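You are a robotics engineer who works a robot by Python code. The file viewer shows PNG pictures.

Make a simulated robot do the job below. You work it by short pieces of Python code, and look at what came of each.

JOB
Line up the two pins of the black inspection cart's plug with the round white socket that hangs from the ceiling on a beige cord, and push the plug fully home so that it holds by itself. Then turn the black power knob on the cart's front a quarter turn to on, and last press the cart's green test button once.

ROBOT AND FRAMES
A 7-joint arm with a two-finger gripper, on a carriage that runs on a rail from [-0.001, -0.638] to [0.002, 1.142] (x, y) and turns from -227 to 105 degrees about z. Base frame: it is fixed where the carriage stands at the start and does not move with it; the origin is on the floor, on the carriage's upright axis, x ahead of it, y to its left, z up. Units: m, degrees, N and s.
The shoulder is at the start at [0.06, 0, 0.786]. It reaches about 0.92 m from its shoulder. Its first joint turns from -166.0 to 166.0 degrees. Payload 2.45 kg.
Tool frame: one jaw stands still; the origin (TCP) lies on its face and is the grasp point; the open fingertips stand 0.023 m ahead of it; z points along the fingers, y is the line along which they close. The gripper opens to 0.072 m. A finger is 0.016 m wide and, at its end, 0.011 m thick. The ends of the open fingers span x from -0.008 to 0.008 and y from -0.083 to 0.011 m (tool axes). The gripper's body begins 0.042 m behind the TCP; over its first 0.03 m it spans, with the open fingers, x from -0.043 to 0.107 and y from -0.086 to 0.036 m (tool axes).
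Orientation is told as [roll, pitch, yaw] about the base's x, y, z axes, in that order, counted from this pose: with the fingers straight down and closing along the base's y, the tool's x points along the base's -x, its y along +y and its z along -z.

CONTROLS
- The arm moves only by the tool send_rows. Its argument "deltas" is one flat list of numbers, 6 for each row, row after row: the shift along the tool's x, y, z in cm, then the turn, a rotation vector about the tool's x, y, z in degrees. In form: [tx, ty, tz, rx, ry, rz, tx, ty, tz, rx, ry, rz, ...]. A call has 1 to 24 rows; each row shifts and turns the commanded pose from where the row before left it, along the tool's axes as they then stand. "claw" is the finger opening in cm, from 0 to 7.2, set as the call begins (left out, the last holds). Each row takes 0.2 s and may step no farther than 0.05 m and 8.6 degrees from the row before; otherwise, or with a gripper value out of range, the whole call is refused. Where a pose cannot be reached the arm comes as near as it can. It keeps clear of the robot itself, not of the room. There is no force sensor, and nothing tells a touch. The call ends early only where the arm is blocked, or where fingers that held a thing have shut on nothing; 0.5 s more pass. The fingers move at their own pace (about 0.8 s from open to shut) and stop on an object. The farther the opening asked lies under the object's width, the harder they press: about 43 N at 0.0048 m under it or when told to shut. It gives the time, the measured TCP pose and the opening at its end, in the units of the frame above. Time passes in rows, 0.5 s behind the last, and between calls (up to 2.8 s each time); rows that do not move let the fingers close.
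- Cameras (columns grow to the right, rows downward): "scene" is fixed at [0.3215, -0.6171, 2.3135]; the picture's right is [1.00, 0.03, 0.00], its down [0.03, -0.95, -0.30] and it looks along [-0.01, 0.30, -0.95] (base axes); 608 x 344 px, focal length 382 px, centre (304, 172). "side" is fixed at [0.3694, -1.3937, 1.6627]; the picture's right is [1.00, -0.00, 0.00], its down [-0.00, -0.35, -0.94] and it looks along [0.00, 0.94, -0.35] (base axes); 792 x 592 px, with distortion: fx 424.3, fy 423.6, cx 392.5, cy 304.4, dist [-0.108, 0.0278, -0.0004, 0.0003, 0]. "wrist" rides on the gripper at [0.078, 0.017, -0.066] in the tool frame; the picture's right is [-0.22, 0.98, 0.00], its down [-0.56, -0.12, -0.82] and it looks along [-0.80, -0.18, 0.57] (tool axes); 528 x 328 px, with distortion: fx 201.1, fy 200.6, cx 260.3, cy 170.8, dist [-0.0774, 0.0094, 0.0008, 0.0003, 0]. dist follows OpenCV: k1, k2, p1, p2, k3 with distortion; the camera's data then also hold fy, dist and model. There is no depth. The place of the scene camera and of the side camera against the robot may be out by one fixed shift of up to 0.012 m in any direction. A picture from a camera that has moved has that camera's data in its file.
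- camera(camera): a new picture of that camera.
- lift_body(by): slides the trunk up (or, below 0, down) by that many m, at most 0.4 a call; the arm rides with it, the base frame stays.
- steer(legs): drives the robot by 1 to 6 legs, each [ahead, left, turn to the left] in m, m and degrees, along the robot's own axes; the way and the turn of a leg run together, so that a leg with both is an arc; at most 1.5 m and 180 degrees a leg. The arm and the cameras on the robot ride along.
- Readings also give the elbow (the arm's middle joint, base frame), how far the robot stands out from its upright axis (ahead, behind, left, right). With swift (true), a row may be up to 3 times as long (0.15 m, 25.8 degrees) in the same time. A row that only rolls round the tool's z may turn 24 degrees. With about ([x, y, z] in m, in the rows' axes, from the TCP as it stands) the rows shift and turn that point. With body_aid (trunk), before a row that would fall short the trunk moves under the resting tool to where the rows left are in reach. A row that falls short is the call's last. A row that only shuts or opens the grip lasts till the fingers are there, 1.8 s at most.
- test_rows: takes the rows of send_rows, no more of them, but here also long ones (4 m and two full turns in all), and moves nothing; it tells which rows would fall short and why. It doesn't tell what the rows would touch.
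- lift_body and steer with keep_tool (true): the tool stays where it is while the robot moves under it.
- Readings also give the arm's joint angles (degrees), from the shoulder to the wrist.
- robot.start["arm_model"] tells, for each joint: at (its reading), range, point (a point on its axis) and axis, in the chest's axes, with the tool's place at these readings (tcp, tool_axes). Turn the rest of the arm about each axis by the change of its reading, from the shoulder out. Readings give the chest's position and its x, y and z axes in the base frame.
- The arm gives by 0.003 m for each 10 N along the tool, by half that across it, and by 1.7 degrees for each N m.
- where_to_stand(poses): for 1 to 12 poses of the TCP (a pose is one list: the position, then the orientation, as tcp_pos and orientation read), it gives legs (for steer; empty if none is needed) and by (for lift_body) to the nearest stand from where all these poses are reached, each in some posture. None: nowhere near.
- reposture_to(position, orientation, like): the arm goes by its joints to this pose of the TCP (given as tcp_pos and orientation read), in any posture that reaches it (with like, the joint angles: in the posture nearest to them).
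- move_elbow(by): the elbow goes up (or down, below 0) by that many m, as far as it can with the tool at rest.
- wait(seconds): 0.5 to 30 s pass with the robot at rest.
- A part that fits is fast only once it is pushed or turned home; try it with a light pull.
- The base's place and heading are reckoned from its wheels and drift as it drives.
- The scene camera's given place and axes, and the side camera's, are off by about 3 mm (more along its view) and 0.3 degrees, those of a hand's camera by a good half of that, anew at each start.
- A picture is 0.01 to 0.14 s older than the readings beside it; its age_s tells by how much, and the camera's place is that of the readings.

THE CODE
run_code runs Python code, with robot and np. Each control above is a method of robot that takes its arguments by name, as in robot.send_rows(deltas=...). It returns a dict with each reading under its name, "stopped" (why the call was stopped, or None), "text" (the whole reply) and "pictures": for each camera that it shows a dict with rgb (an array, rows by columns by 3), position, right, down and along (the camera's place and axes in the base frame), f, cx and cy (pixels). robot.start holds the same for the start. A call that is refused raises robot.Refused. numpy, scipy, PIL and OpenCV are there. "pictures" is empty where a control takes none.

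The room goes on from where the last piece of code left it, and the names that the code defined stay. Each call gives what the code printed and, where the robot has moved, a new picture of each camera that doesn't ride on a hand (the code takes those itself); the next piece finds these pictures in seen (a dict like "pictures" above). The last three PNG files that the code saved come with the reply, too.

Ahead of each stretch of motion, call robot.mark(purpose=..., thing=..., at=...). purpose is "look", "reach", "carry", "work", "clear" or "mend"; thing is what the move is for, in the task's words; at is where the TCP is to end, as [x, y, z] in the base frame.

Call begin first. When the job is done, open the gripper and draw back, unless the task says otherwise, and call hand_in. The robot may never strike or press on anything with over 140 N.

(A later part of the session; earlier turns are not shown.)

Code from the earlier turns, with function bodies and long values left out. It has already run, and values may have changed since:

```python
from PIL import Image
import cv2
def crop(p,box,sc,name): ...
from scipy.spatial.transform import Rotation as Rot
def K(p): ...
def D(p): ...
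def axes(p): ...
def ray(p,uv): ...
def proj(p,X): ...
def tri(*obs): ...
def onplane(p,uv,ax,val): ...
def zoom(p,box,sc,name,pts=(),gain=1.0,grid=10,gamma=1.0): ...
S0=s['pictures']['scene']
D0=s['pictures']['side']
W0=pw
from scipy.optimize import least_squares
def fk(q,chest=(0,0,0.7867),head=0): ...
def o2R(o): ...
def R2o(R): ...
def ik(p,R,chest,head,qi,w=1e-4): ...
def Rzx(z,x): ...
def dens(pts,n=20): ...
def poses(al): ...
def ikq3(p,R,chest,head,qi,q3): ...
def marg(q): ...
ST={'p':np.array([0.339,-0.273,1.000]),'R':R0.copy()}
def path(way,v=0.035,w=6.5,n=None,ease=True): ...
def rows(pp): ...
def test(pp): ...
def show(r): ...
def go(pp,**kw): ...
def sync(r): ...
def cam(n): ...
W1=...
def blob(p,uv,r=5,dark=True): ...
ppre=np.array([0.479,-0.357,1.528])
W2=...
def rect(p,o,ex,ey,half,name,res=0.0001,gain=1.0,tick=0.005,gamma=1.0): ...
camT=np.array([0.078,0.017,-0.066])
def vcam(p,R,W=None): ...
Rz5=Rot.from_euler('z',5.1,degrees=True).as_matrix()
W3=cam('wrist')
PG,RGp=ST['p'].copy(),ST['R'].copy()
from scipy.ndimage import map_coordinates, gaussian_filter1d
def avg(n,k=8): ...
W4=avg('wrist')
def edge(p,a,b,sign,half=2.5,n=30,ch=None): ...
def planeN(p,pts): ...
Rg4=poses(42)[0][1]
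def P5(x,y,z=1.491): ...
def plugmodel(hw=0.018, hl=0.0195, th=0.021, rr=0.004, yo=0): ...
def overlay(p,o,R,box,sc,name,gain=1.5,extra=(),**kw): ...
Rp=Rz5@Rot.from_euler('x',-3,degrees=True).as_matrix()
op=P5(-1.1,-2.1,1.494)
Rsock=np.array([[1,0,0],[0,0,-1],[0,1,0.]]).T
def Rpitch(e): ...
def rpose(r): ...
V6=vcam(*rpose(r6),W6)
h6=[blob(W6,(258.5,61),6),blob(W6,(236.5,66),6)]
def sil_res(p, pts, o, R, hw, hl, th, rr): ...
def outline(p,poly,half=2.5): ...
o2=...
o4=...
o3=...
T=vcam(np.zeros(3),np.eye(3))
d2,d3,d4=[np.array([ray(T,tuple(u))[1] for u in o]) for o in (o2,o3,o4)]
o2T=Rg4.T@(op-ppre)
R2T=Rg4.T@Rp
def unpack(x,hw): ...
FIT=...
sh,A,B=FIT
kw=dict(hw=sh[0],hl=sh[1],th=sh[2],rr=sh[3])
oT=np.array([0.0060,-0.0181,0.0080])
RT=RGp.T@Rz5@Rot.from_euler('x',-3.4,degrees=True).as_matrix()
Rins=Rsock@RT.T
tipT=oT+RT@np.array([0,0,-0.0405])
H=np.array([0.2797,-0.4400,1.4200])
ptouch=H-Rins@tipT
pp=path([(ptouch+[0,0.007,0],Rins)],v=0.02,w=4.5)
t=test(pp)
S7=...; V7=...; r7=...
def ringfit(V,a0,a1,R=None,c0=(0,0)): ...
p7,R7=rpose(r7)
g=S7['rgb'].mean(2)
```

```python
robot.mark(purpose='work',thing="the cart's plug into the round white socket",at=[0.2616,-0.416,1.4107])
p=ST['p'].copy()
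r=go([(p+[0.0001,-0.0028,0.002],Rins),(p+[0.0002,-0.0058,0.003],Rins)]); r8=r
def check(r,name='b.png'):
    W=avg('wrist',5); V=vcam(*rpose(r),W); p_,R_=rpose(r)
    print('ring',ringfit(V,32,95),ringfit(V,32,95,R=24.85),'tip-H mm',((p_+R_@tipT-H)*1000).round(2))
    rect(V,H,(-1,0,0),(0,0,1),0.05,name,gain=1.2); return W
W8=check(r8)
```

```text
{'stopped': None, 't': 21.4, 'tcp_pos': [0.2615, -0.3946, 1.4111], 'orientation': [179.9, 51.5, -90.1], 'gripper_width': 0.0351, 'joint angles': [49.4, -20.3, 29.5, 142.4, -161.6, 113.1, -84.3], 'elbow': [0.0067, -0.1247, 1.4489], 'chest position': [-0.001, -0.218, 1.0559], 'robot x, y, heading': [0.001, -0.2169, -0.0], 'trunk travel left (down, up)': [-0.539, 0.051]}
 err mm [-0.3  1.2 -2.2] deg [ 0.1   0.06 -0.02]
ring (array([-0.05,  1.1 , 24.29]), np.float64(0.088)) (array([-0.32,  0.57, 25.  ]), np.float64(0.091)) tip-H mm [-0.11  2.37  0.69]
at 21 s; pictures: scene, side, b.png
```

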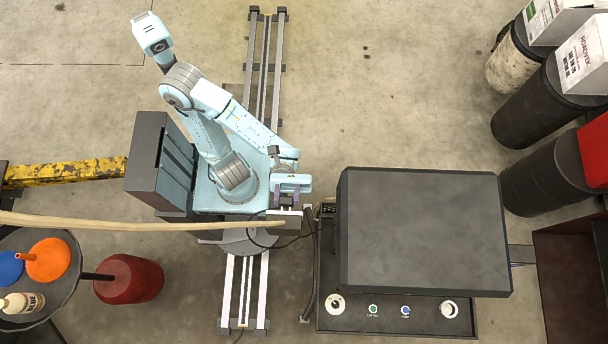

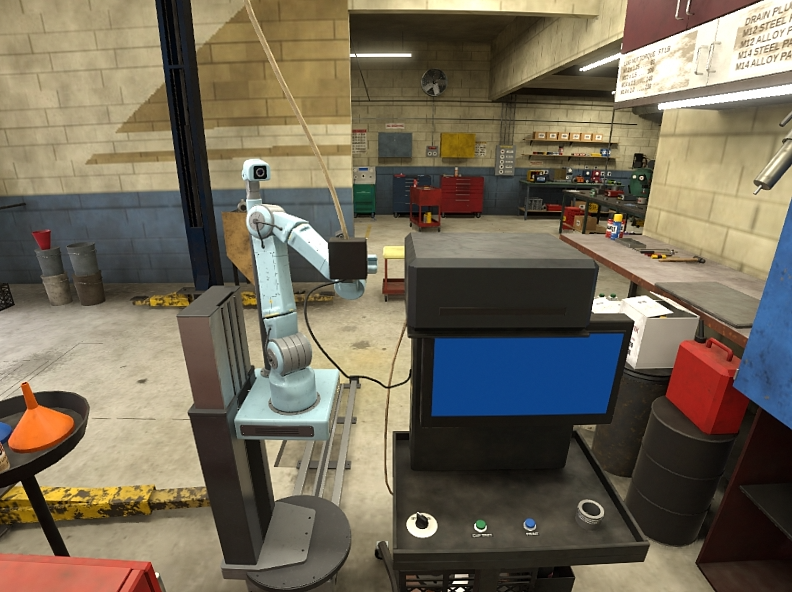

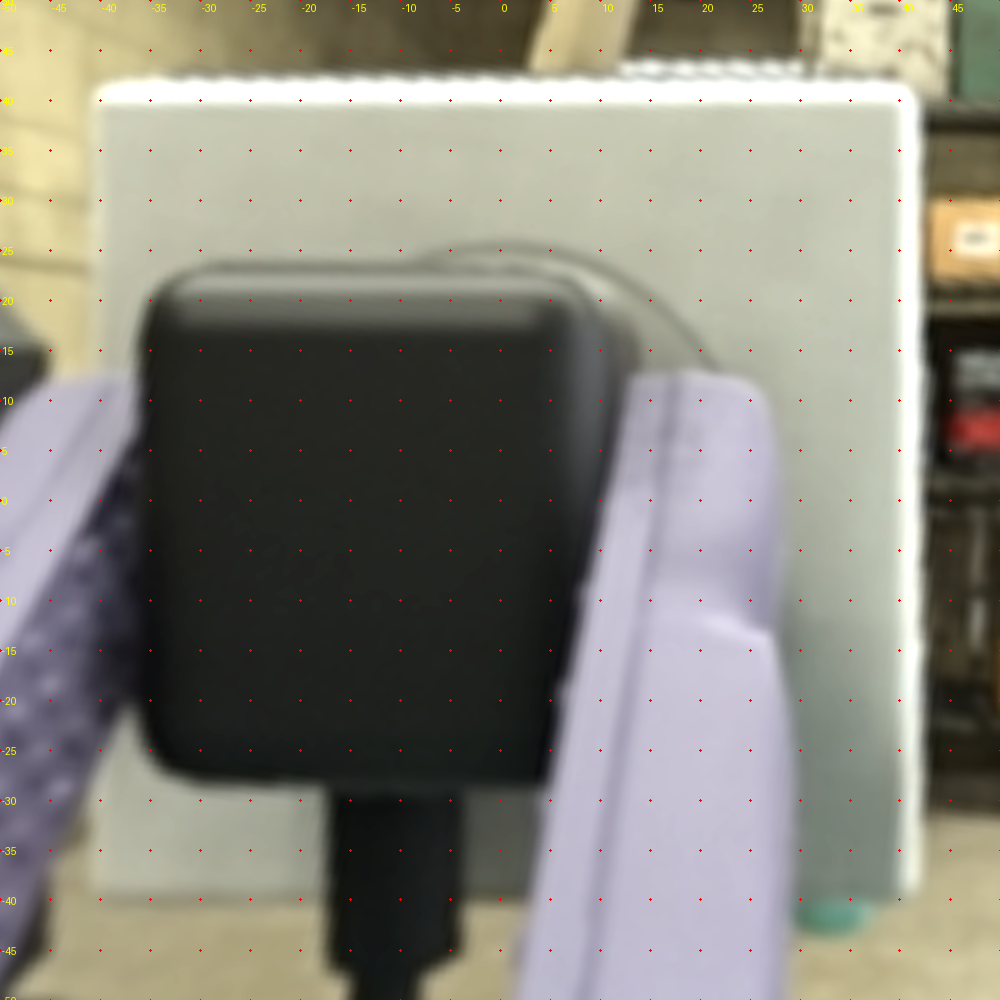

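```python
pin0=ST['p'].copy()
r=go([(pin0+[0,-d,0],Rins) for d in (0.003,0.006,0.009,0.012)]); r9=r
def plugshift(W):
    a=cv2.GaussianBlur(np.asarray(W8['rgb'],np.float32).mean(2),(0,0),0.6); 
    e=[np.mean(edge(x,(212,175),(224,174),-1,n=8)[:,1]) for x in (W8,W)]; f=[np.mean(edge(x,(202,107.5),(236,100.7),+1,n=20,half=3)[:,1]) for x in (W8,W)]
    print('plug edges in picture',np.round(e,2),np.round(f,2))
W9=avg('wrist',5); p_,R_=rpose(r); print('tip-H mm',((p_+R_@tipT-H)*1000).round(2)); plugshift(W9)
rect(vcam(p_,R_,W9),H,(-1,0,0),(0,0,1),0.05,'a.png',gain=1.2); zoom(cam('scene'),(255,175,320,240),12,'b.png',grid=5)
```

```text
{'stopped': None, 't': 22.6, 'tcp_pos': [0.2613, -0.4043, 1.4108], 'orientation': [179.9, 51.3, -90.2], 'gripper_width': 0.0351, 'joint angles': [50.0, -19.4, 28.3, 142.2, -162.9, 112.6, -82.9], 'elbow': [0.0088, -0.1269, 1.4494], 'chest position': [-0.0008, -0.2187, 1.0552], 'robot x, y, heading': [0.001, -0.2169, -0.0], 'trunk travel left (down, up)': [-0.539, 0.051]}
 err mm [-0.5  3.5 -2.5] deg [-0.1   0.06 -0.12]
tip-H mm [-0.38 -7.33  0.54]
plug edges in picture [174.19 174.24] [104.45 104.82]
at 23 s; pictures: scene, side, a.png, b.png
```

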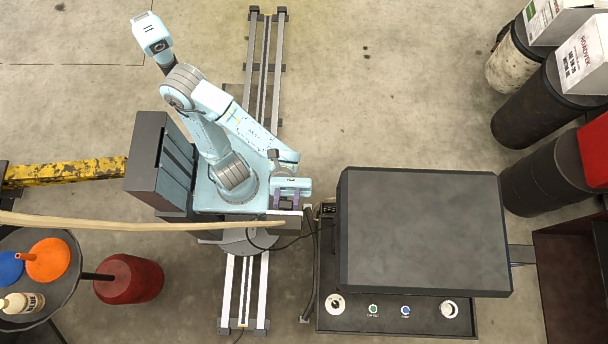

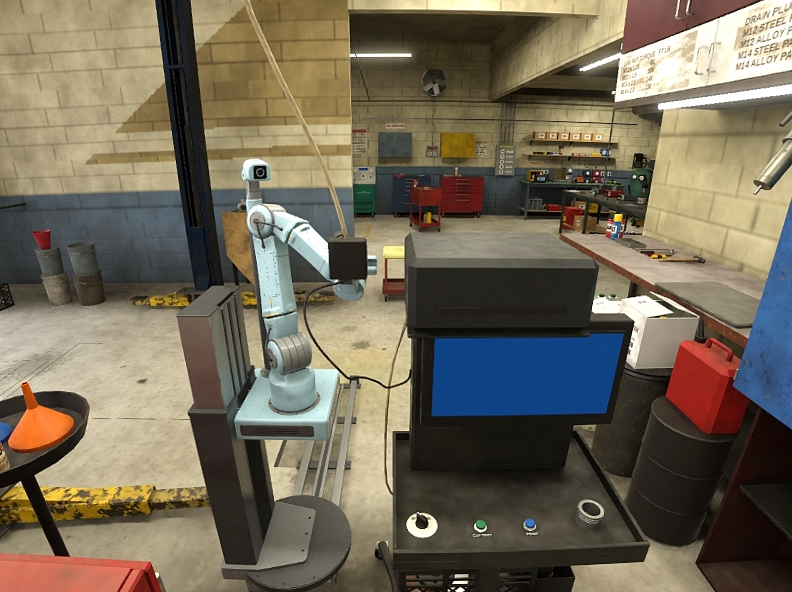

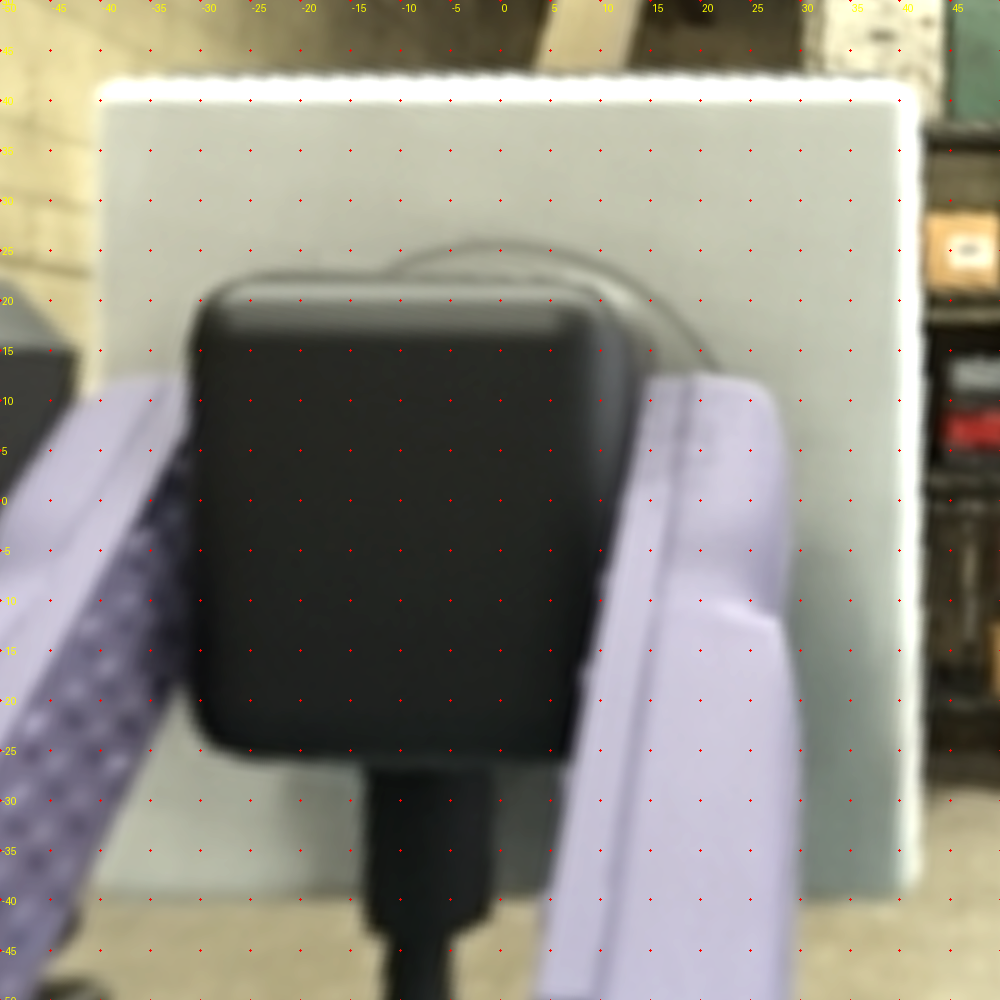

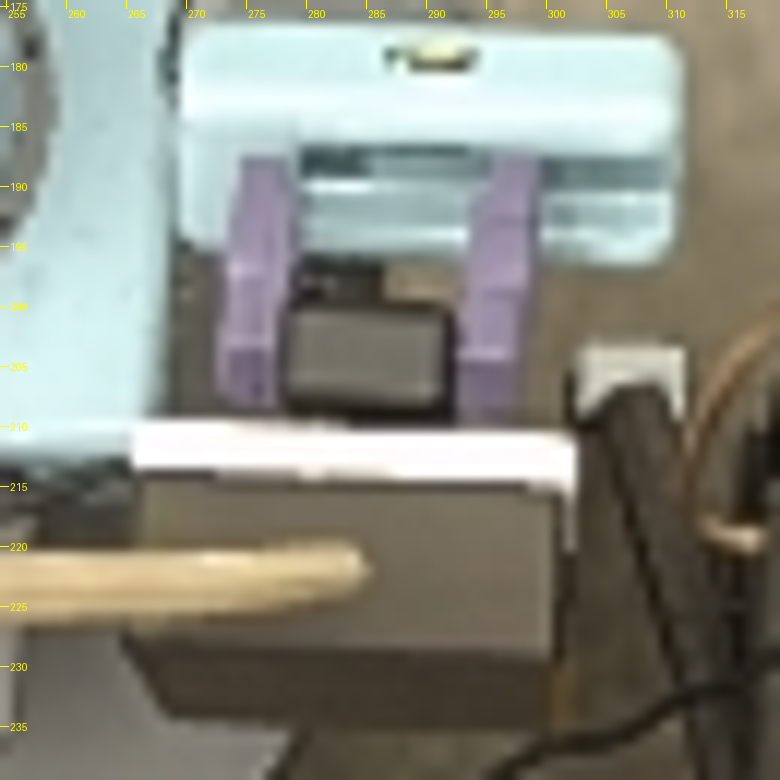

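```python
pp=[(pin0+[0.0002,-d,z],Rins) for d,z in ((0.0155,0.0003),(0.019,0.0005),(0.0225,0.0007),(0.026,0.0011),(0.029,0.0016))]
print(test(pp))
r=go(pp); r10=r
W10=avg('wrist',5); S10=avg('scene',5); p_,R_=rpose(r); print('tip-H mm',((p_+R_@tipT-H)*1000).round(2)); plugshift(W10)
rect(vcam(p_,R_,W10),H,(-1,0,0),(0,0,1),0.05,'a.png',gain=1.2); zoom(S10,(255,175,320,240),12,'b.png',grid=5)
```

```text
every row is in reach
{'stopped': None, 't': 23.8, 'tcp_pos': [0.2621, -0.413, 1.4109], 'orientation': [179.7, 51.4, -90.0], 'gripper_width': 0.0351, 'joint angles': [52.8, -19.2, 28.4, 142.0, -163.2, 110.1, -80.0], 'elbow': [0.0126, -0.1269, 1.4473], 'chest position': [-0.0023, -0.216, 1.0564], 'robot x, y, heading': [0.0009, -0.2167, -0.0], 'trunk travel left (down, up)': [-0.539, 0.051]}
 err mm [ 0.1 11.8 -4. ] deg [0.   0.19 0.23]
tip-H mm [  0.71 -15.93   0.52]
plug edges in picture [174.19 174.31] [104.45 105.97]
at 24 s; pictures: scene, side, a.png, b.png
```

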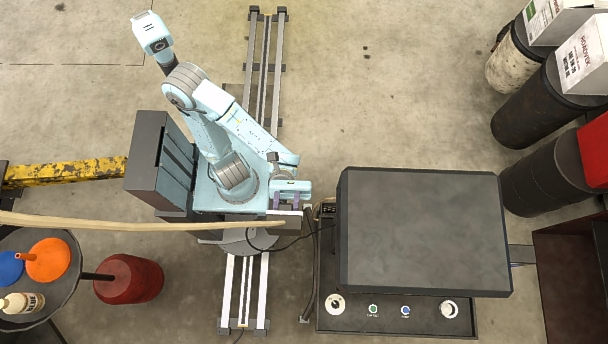

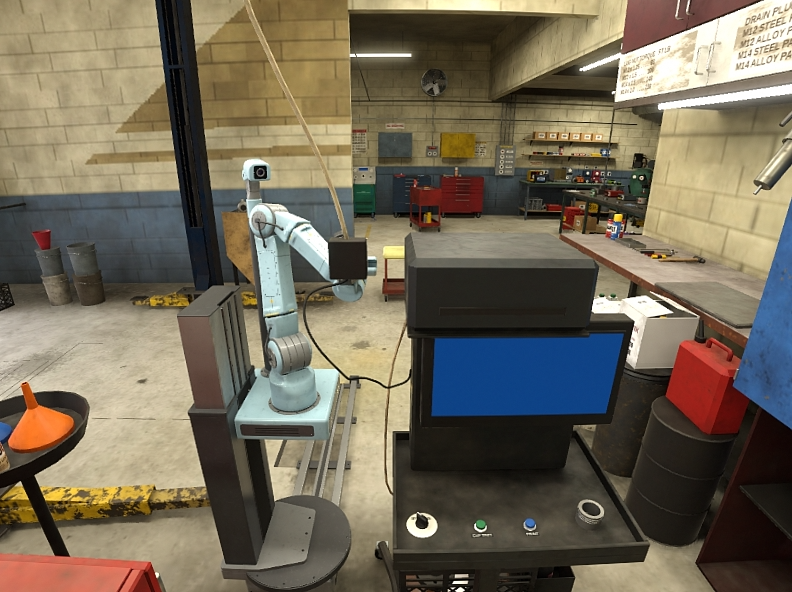

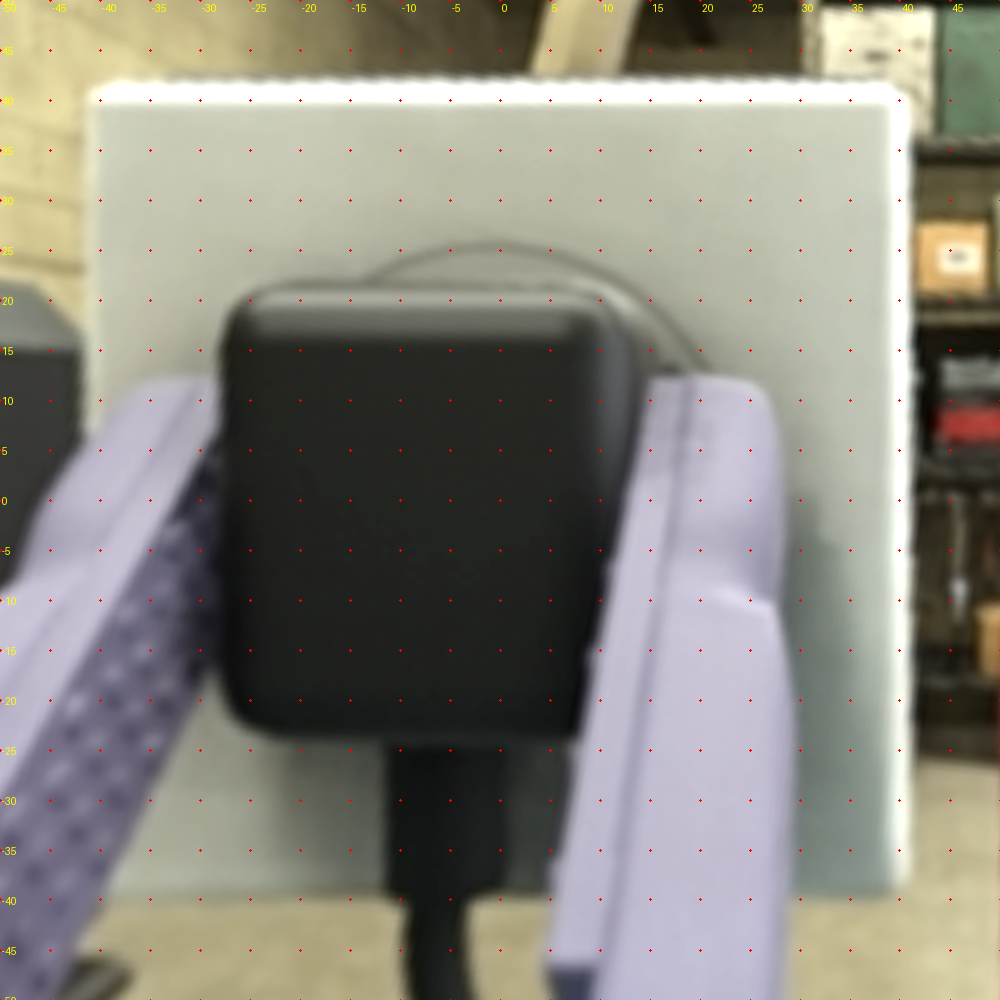

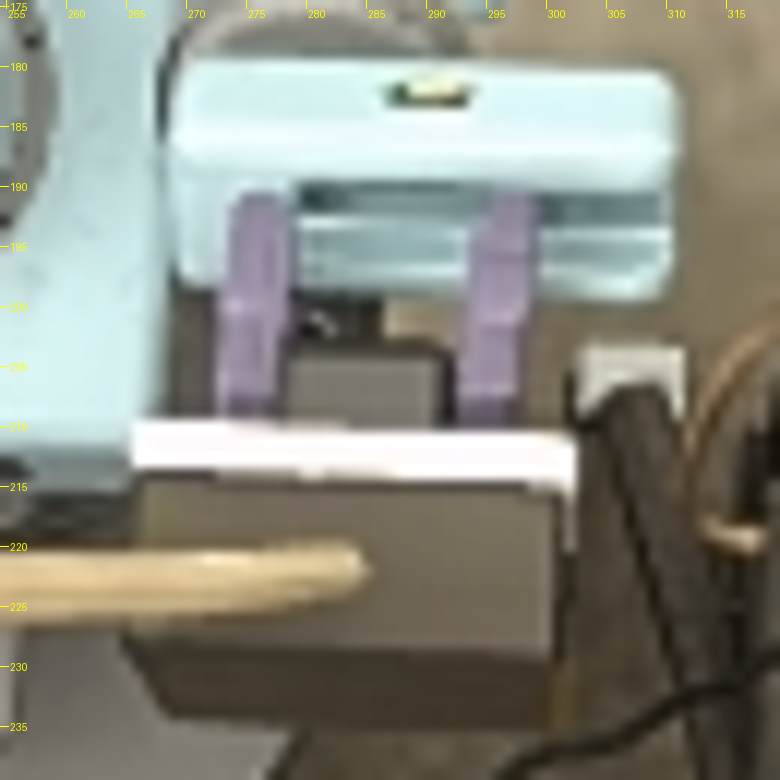

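```python
def prof(S,u0,u1,v0,v1): return S['rgb'].mean(2)[v0:v1,u0:u1].mean(1).round(0)
print('S7',dict(zip(range(190,216),prof(S7,287,291,190,216))))
print('S10',dict(zip(range(198,216),prof(S10,287,291,198,216))))
for nm,W,rr_ in (('8',W8,r8),('9',W9,r9),('10',W10,r10)):
    V=vcam(*rpose(rr_),W); im=rect(V,H,(-1,0,0),(0,0,1),0.05,None).astype(float).mean(2); im=cv2.GaussianBlur(im,(0,0),2)
    def ex(y,x0,x1,sg):
        v=np.gradient(im[int(500-y*10)-8:int(500-y*10)+8].mean(0))*sg; i0=int(500+x0*10); return round((i0+np.argmax(v[i0:int(500+x1*10)])-499.5)/10,2)
    def ey(x,y0,y1,sg):
        v=-np.gradient(im[:,int(500+x*10)-8:int(500+x*10)+8].mean(1))*sg; i0=int(500-y1*10); return round((499.5-i0-np.argmax(v[i0:int(500-y0*10)]))/10,2)
    print(nm,'plate x',ex(30,-44,-39,1),ex(13,39,45,-1),'z',ey(-20,41,45,-1),ey(36,-42,-37,-1),'plug left',[ex(y,-39,-25,-1) for y in (14,10,6)],'top',ey(-15,19,26,1),'bot',ey(-21,-31,-20,-1),'lead end',ey({'8':-16.5,'9':-12.3,'10':-10.3}[nm],-49.5,-36,-1),'cam',((V['position']-H)*1000).round(1))
ims=[np.clip(p['rgb'][90:215,180:275]/p['rgb'][150:190,268:280].mean()*170/255,0,1)**0.6*255 for p in (W8,W9,W10)]
Image.fromarray(np.hstack(ims).astype(np.uint8)).resize((285*5,125*5),Image.BICUBIC).save('a.png')
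Hs=np.array([0.2703,-0.4409,1.4245])
overlay(S10,Hs+[0,0.021,0],Rsock,(265,190,305,222),24,'b.png',gain=1.2,**kw)
overlay(S7,Hs+[0,0.021+0.0243,-0.003],Rsock,(265,185,305,217),24,'c.png',gain=1.2,**kw)
```

```text
S7 {190: np.float64(168.0), 191: np.float64(117.0), 192: np.float64(119.0), 193: np.float64(127.0), 194: np.float64(54.0), 195: np.float64(76.0), 196: np.float64(113.0), 197: np.float64(110.0), 198: np.float64(108.0), 199: np.float64(107.0), 200: np.float64(108.0), 201: np.float64(129.0), 202: np.float64(79.0), 203: np.float64(29.0), 204: np.float64(70.0), 205: np.float64(153.0), 206: np.float64(161.0), 207: np.float64(170.0), 208: np.float64(163.0), 209: np.float64(165.0), 210: np.float64(160.0), 211: np.float64(251.0), 212: np.float64(252.0), 213: np.float64(252.0), 214: np.float64(244.0), 215: np.float64(85.0)}
S10 {198: np.float64(166.0), 199: np.float64(122.0), 200: np.float64(132.0), 201: np.float64(134.0), 202: np.float64(138.0), 203: np.float64(74.0), 204: np.float64(71.0), 205: np.float64(124.0), 206: np.float64(120.0), 207: np.float64(120.0), 208: np.float64(122.0), 209: np.float64(117.0), 210: np.float64(130.0), 211: np.float64(252.0), 212: np.float64(253.0), 213: np.float64(252.0), 214: np.float64(244.0), 215: np.float64(85.0)}
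8 plate x -40.85 42.35 z 42.15 -40.05 plug left [np.float64(-36.05), np.float64(-36.15), np.float64(-37.05)] top 20.85 bot -28.45 lead end -47.05 cam [-35.1 145.6  11.1]
9 plate x -42.65 42.25 z 42.25 -40.25 plug left [np.float64(-31.25), np.float64(-31.15), np.float64(-32.05)] top 20.05 bot -26.05 lead end -43.35 cam [-35.2 136.   10.4]
10 plate x -41.65 41.35 z 41.95 -40.05 plug left [np.float64(-28.15), np.float64(-28.05), np.float64(-28.95)] top 19.35 bot -24.05 lead end -40.55 cam [-34.9 127.2  10.7]
at 24 s; pictures: a.png, b.png, c.png
```

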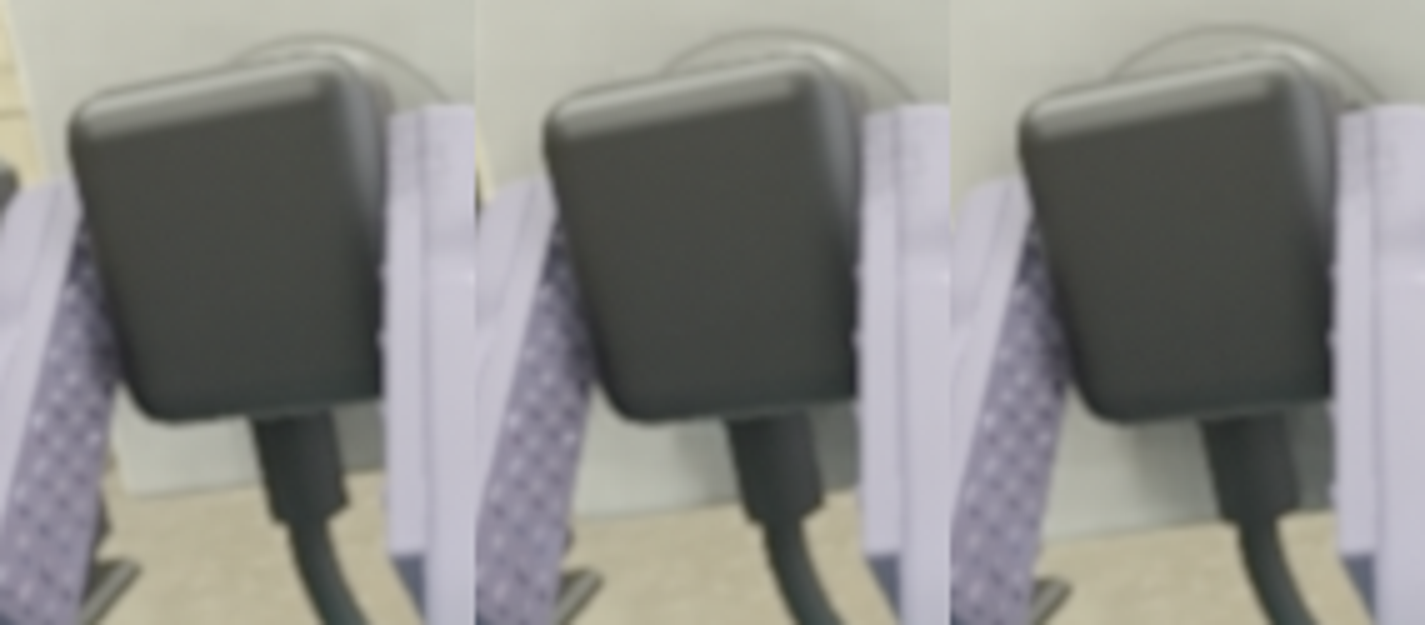

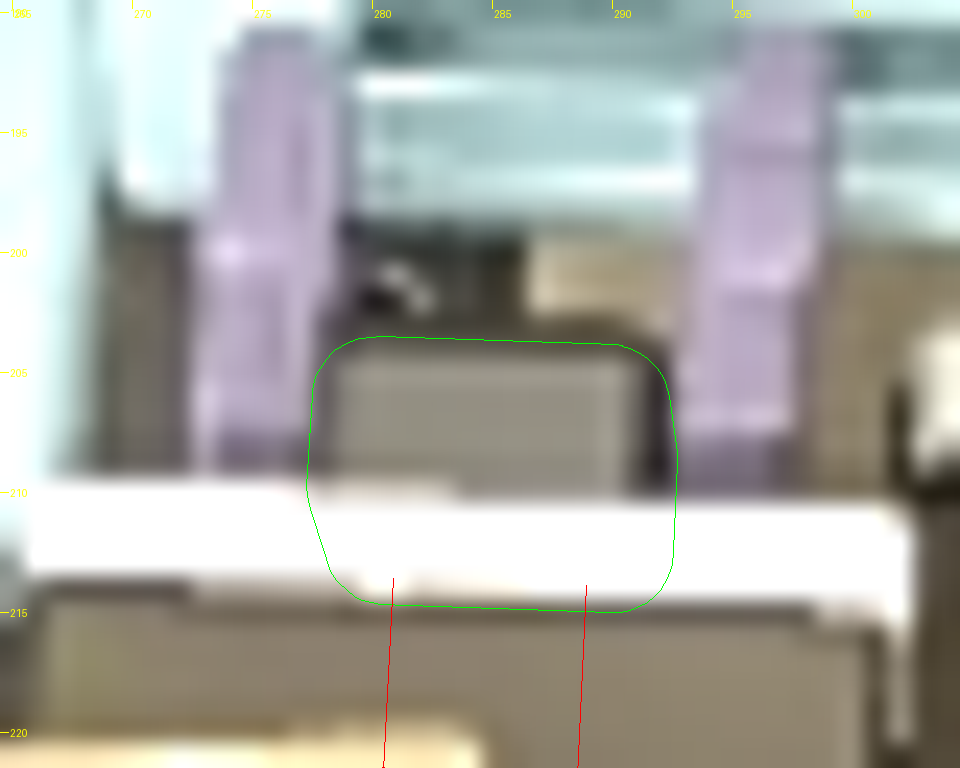

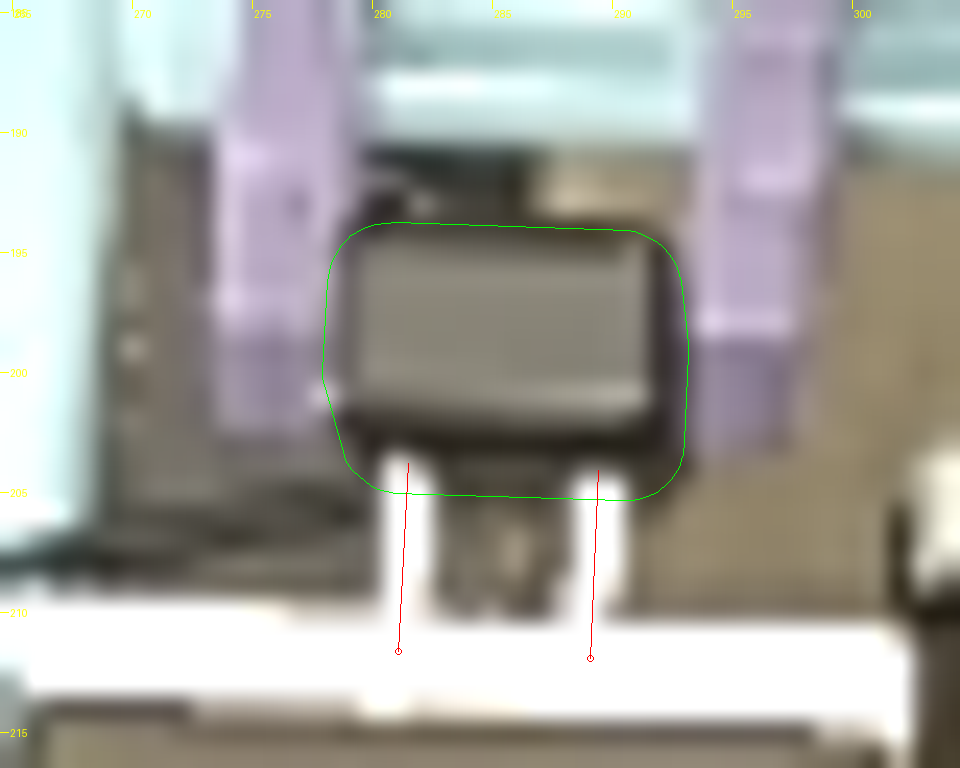

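```python
def meas(nm,W,rr_):
    V=vcam(*rpose(rr_),W); im=rect(V,H,(-1,0,0),(0,0,1),0.05,None).astype(float).mean(2); im=cv2.GaussianBlur(im,(0,0),2)
    def ex(y,x0,x1,sg):
        v=np.gradient(im[int(500-y*10)-15:int(500-y*10)+15].mean(0))*sg; i0=int(500+x0*10); return float(round((i0+np.argmax(v[i0:int(500+x1*10)])-499.5)/10,2))
    def ey(x,y0,y1,sg):
        v=-np.gradient(im[:,int(500+x*10)-15:int(500+x*10)+15].mean(1))*sg; i0=int(500-y1*10); return float(round((499.5-i0-np.argmax(v[i0:int(500-y0*10)]))/10,2))
    print(nm,'plate x',ex(11,-44,-39,1),ex(13,39,45,-1),'z',ey(-20,41,45,-1),ey(36,-42,-37,-1),'plug left',[ex(y,-39,-25,-1) for y in (14,10)],'top',ey(-15,18,26,1),'bot',ey(-21,-31,-20,-1),'cam',((V['position']-H)*1000).round(1),'ring',ringfit(V,45,110,R=24.85,c0=(-.8,.4))[0][:2])
pp=[(pin0+[0.0002,-d,z],Rins) for d,z in ((0.031,0.0022),(0.033,0.0028))]
r=go(pp); r11=r
W11=avg('wrist',5); S11=avg('scene',5); plugshift(W11)
meas('10',W10,r10);meas('11',W11,r11)
print('S11',prof(S11,287,291,198,216),prof(S10,287,291,198,216))
rect(vcam(*rpose(r),W11),H,(-1,0,0),(0,0,1),0.05,'a.png',gain=1.2)
```

```text
{'stopped': None, 't': 24.3, 'tcp_pos': [0.2621, -0.4131, 1.4109], 'orientation': [179.6, 51.3, -90.2], 'gripper_width': 0.0351, 'joint angles': [52.9, -19.1, 28.3, 142.0, -163.3, 110.0, -79.9], 'elbow': [0.0126, -0.1269, 1.4473], 'chest position': [-0.0002, -0.216, 1.0549], 'robot x, y, heading': [0.001, -0.2167, -0.0], 'trunk travel left (down, up)': [-0.539, 0.051]}
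 err mm [ 0.1 15.7 -5.2] deg [-0.1   0.25  0.11]
plug edges in picture [174.19 174.28] [104.45 105.98]
10 plate x -41.65 41.25 z 41.85 -40.05 plug left [-28.05, -28.05] top 19.35 bot -24.05 cam [-34.9 127.2  10.7] ring [-0.81  0.41]
11 plate x -41.45 41.35 z 41.85 -39.95 plug left [-27.95, -27.95] top 19.35 bot -23.95 cam [-34.7 127.1  10.6] ring [-0.74  0.42]
S11 [172. 127. 134. 134. 138.  74.  71. 124. 119. 120. 121. 116. 130. 252.
 252. 252. 244.  84.] [166. 122. 132. 134. 138.  74.  71. 124. 120. 120. 122. 117. 130. 252.
 253. 252. 244.  85.]
at 24 s; pictures: scene, side, a.png
```

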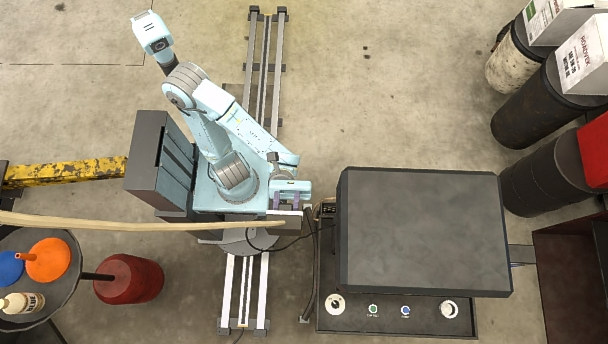

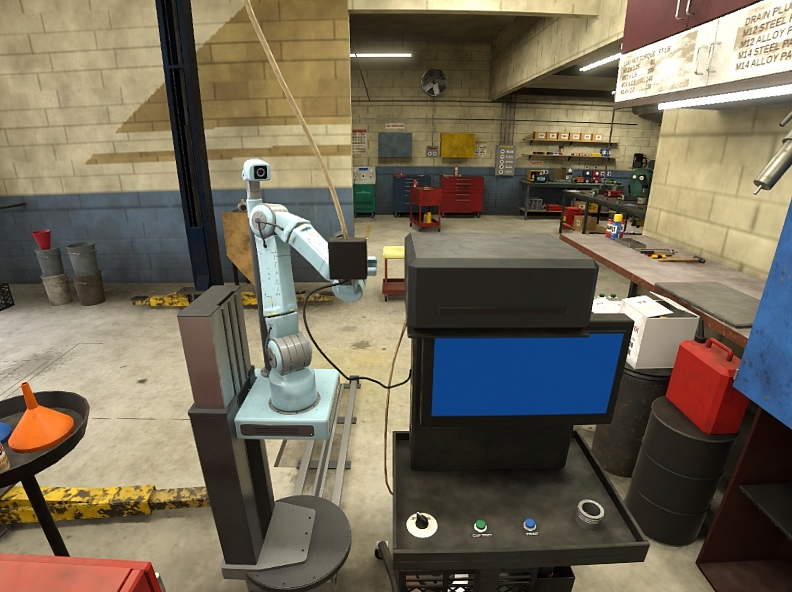

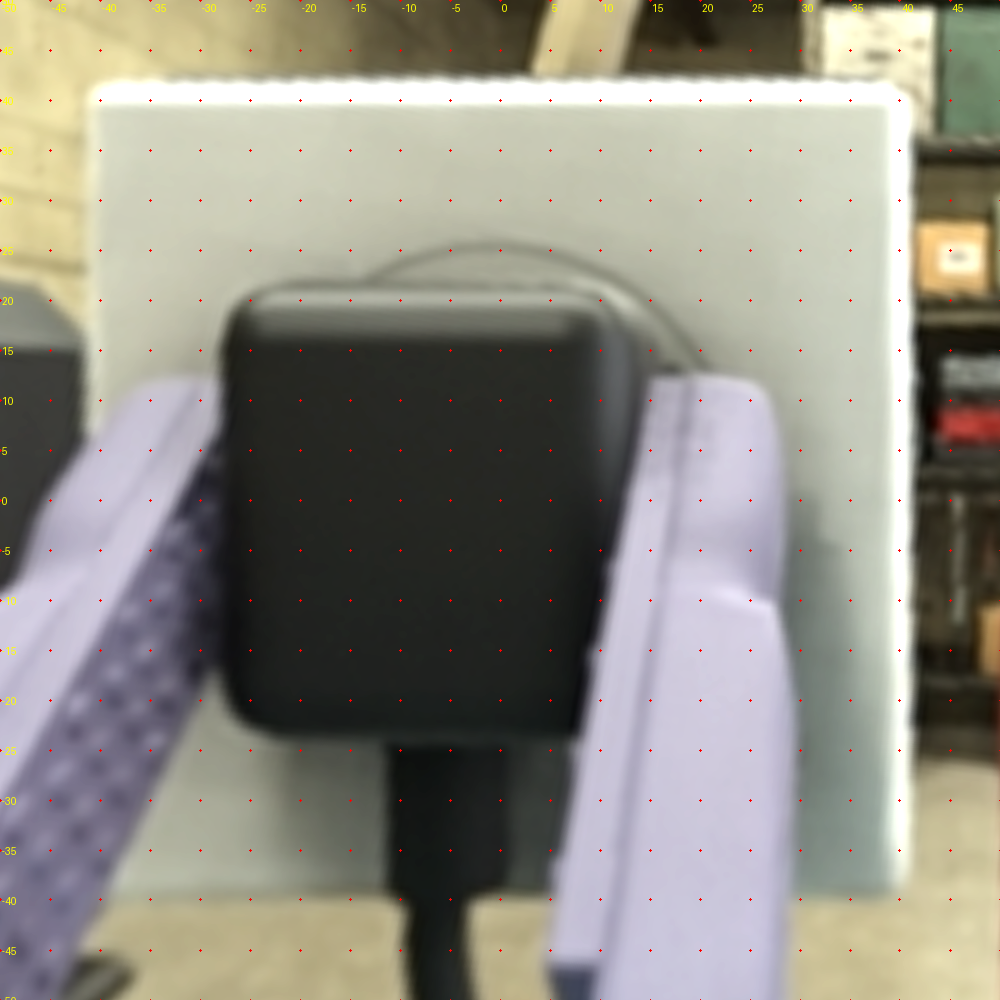

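```python
for x in (r9,r10,r11): print(x['text']); print('--')
for a,b,nm in ((W10,W11,'w'),(S10,S11,'s')):
    A=a['rgb'].mean(2);Bq=b['rgb'].mean(2); Bq=Bq*A.mean()/Bq.mean()
    Image.fromarray(np.clip(128+4*(Bq-A),0,255).astype(np.uint8)).resize((A.shape[1]*2,A.shape[0]*2)).save(nm+'.png')
```

```text
t: 22.6
tcp_pos: [0.2613, -0.4043, 1.4108]
orientation: [179.9, 51.3, -90.2]
gripper_width: 0.0351
joint angles: [50.0, -19.4, 28.3, 142.2, -162.9, 112.6, -82.9]
elbow: [0.0088, -0.1269, 1.4494]
joints allow a turn about the tool's z of: [250.0, -180.0]
trunk travel left (down, up): [-0.539, 0.051]
robot x, y, heading: [0.001, -0.2169, -0.0]
stands out: [0.34, 0.228, 1.571, 0.629]
chest position: [-0.0008, -0.2187, 1.0552]
chest axes: [[1.0, 0.0, 0.0003], [0.0, 1.0, -0.0007], [-0.0003, 0.0007, 1.0]]
--
t: 23.8
tcp_pos: [0.2621, -0.413, 1.4109]
orientation: [179.7, 51.4, -90.0]
gripper_width: 0.0351
joint angles: [52.8, -19.2, 28.4, 142.0, -163.2, 110.1, -80.0]
elbow: [0.0126, -0.1269, 1.4473]
joints allow a turn about the tool's z of: [250.0, -180.0]
trunk travel left (down, up): [-0.539, 0.051]
robot x, y, heading: [0.0009, -0.2167, -0.0]
stands out: [0.34, 0.228, 1.571, 0.63]
chest position: [-0.0023, -0.216, 1.0564]
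chest axes: [[1.0, 0.0002, 0.0004], [-0.0002, 1.0, -0.0027], [-0.0004, 0.0027, 1.0]]
--
t: 24.3
tcp_pos: [0.2621, -0.4131, 1.4109]
orientation: [179.6, 51.3, -90.2]
gripper_width: 0.0351
joint angles: [52.9, -19.1, 28.3, 142.0, -163.3, 110.0, -79.9]
elbow: [0.0126, -0.1269, 1.4473]
joints allow a turn about the tool's z of: [250.0, -170.0]
trunk travel left (down, up): [-0.539, 0.051]
robot x, y, heading: [0.001, -0.2167, -0.0]
stands out: [0.34, 0.228, 1.571, 0.63]
chest position: [-0.0002, -0.216, 1.0549]
chest axes: [[1.0, 0.0003, 0.0003], [-0.0003, 1.0, -0.0034], [-0.0003, 0.0034, 1.0]]
--
at 24 s; pictures: w.png, s.png
```

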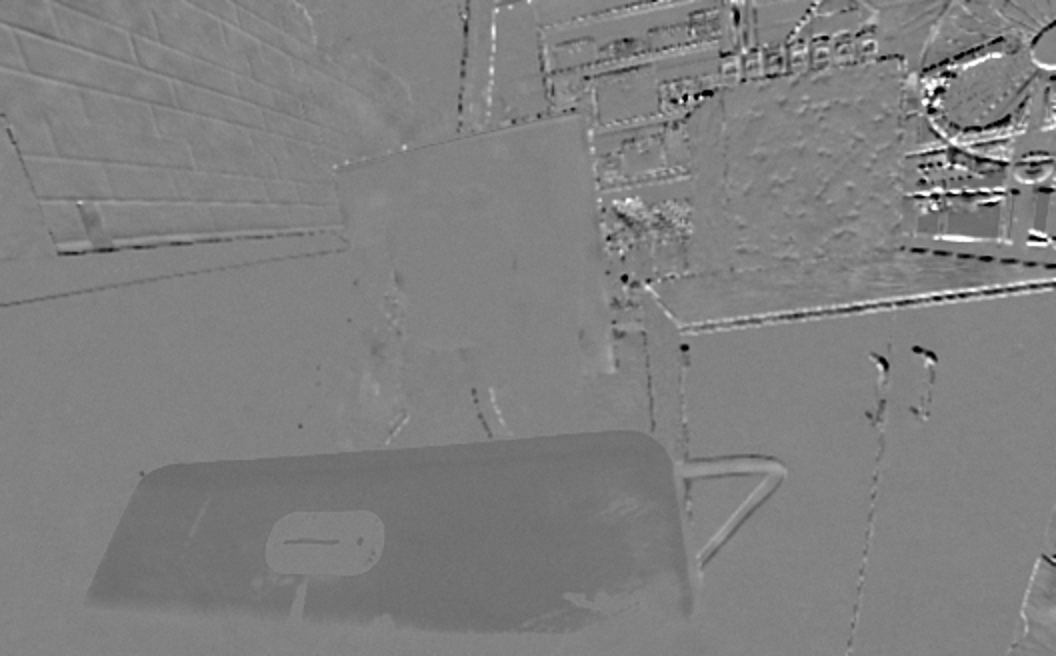

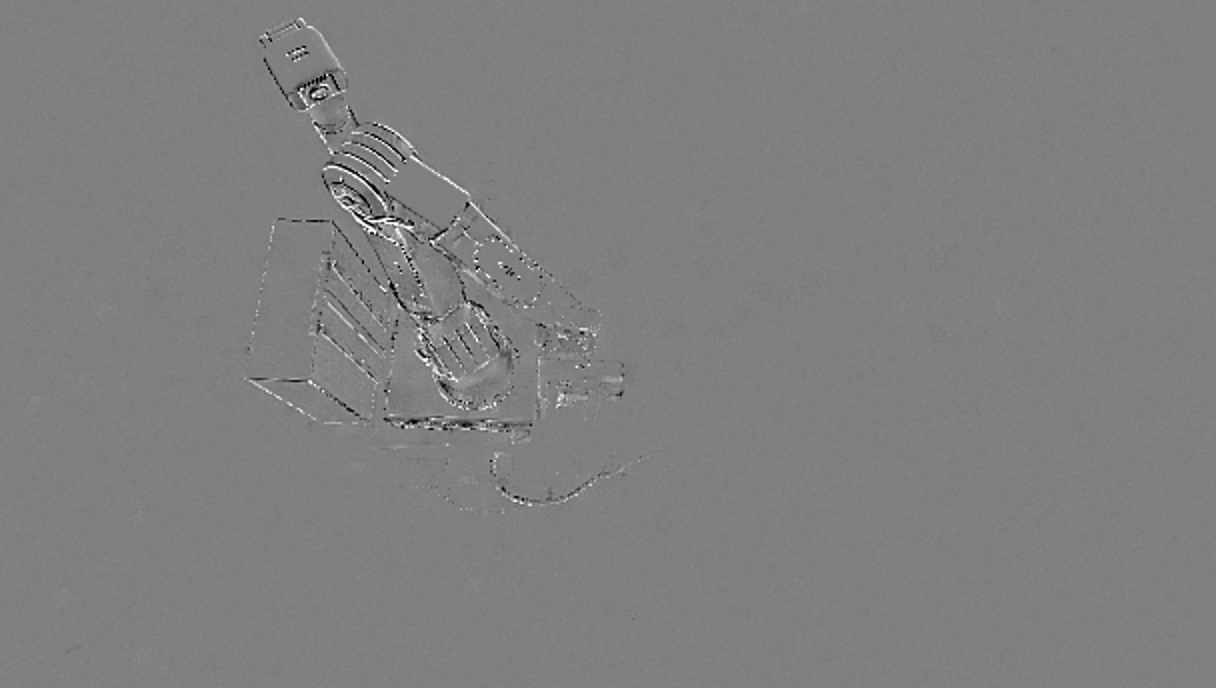

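```python
pneu=np.array([0.2620,-0.4143,1.4131])
p=ST['p'].copy(); tgt=pneu+[0,0.002,-0.0004]
r=go([(p+(tgt-p)*t,Rins) for t in (0.3,0.6,0.85,1.0)]); r12=r; print(r['chest axes'],r8['chest axes'])
W12=avg('wrist',5); S12=avg('scene',5); plugshift(W12); meas('12',W12,r12); print(prof(S12,287,291,198,216))
```

```text
{'stopped': None, 't': 25.3, 'tcp_pos': [0.2622, -0.413, 1.4108], 'orientation': [179.8, 51.5, -90.1], 'gripper_width': 0.0351, 'joint angles': [52.9, -19.5, 29.1, 142.1, -162.8, 110.6, -80.6], 'elbow': [0.0133, -0.124, 1.449], 'chest position': [-0.0008, -0.2193, 1.056], 'robot x, y, heading': [0.001, -0.2172, -0.0], 'trunk travel left (down, up)': [-0.539, 0.051]}
 err mm [ 0.2 -0.7 -1.9] deg [0.1  0.12 0.06]
[[1.0, -0.0004, 0.0002], [0.0004, 1.0, 0.0], [-0.0002, 0.0, 1.0]] [[1.0, 0.0, 0.0], [0.0, 1.0, -0.0001], [0.0, 0.0001, 1.0]]
plug edges in picture [174.19 174.27] [104.45 105.69]
12 plate x -41.55 41.25 z 41.75 -40.05 plug left [-27.95, -27.95] top 19.15 bot -24.15 cam [-34.6 127.2  10.8] ring [-0.77  0.27]
[173. 127. 128. 127. 137.  75.  71. 124. 120. 121. 121. 117. 130. 252.
 252. 252. 244.  84.]
at 25 s; pictures: scene, side
```

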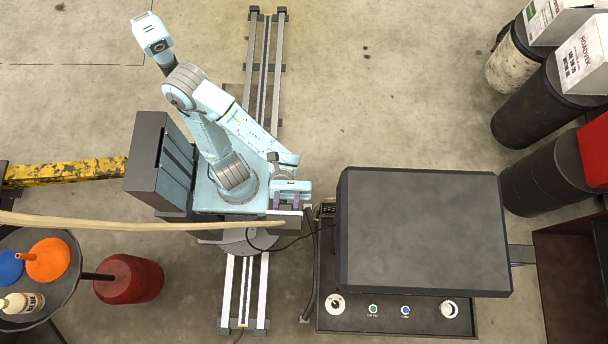

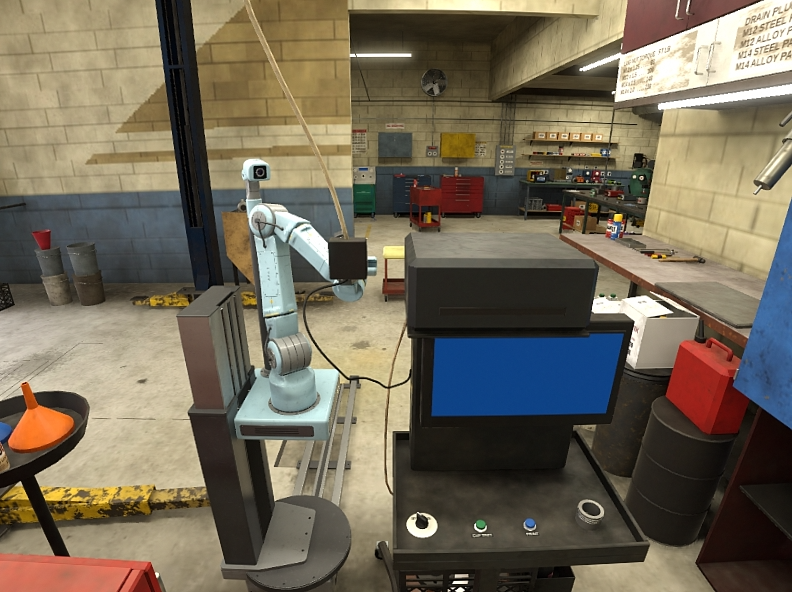

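```python
p=ST['p'].copy(); tgt=p+[0,0.0025,-0.0005]
r=go([(p+(tgt-p)*t,Rins) for t in (0.5,1.0)]); r13=r; print(r['chest axes'])
W13=avg('wrist',5); S13=avg('scene',5); D13=avg('side',3); plugshift(W13); meas('13',W13,r13); print(prof(S13,287,291,198,216))
# hose and lead, for the way to the knob
def off(p): d=dict(p); d['position']=np.array(p['position'])+np.array([0.008,0.001,-0.005]); return d
hs=dens([(406,322),(398,340),(392,362),(388,390),(386,420),(385,470),(387,485),(392,493)])
for Wx,uvs in ((W1,[(325,104),(375,50),(423,3)]),(W0,[(213,218),(225,150),(238,80),(250,10)])):
    for uv in uvs:
        c=min((tri((Wx,uv),(off(D0),tuple(v))) for v in hs),key=lambda t:t[1][0]); print('hose',c)
zoom(D13,(290,260,430,400),6,'a.png',gain=1.3); zoom(S13,(230,190,345,260),9,'b.png',gain=1.4)
print('tower foot',onplane(off(D0),(412,469),2,0.805),'tray rim FL',tri((off(S0),(316,331)),(off(D0),(393,549.5))))
```

```text
{'stopped': None, 't': 26.0, 'tcp_pos': [0.2623, -0.413, 1.4107], 'orientation': [-180.1, 51.3, -90.1], 'gripper_width': 0.0351, 'joint angles': [53.0, -19.4, 29.3, 142.1, -162.9, 110.9, -80.7], 'elbow': [0.0133, -0.1266, 1.4486], 'chest position': [-0.0009, -0.2196, 1.0561], 'robot x, y, heading': [0.001, -0.2169, -0.0], 'trunk travel left (down, up)': [-0.539, 0.051]}
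 err mm [ 0.3 -3.2 -1.5] deg [-0.1   0.06 -0.02]
[[1.0, -0.0001, 0.0002], [0.0001, 1.0, 0.0006], [-0.0002, -0.0006, 1.0]]
plug edges in picture [174.19 174.28] [104.45 105.98]
13 plate x -41.65 41.25 z 41.75 -40.15 plug left [-28.05, -28.05] top 19.25 bot -24.05 cam [-34.3 127.3  10.3] ring [-0.85  0.3 ]
[159. 117. 128. 130. 136.  77.  71. 124. 120. 119. 121. 116. 130. 252.
 252. 252. 244.  84.]
hose (array([ 0.4271, -0.3581,  1.2264]), [0.0127, 0.0127])
hose (array([ 0.3927, -0.3278,  1.1336]), [0.0, 0.0])
hose (array([ 0.3701, -0.3074,  0.9907]), [0.0, 0.0])
hose (array([ 0.3732, -0.3115,  1.0171]), [0.0001, 0.0001])
hose (array([ 0.3677, -0.3066,  0.9651]), [0.0, 0.0])
hose (array([ 0.3621, -0.3002,  0.8793]), [0.0006, 0.0006])
hose (array([ 0.3568, -0.2934,  0.6773]), [0.0005, 0.0005])
tower foot [ 0.4362 -0.4532  0.805 ] tray rim FL (array([ 0.3789, -0.745 ,  0.8396]), [0.002, 0.002])
at 26 s; pictures: scene, side, a.png, b.png
```

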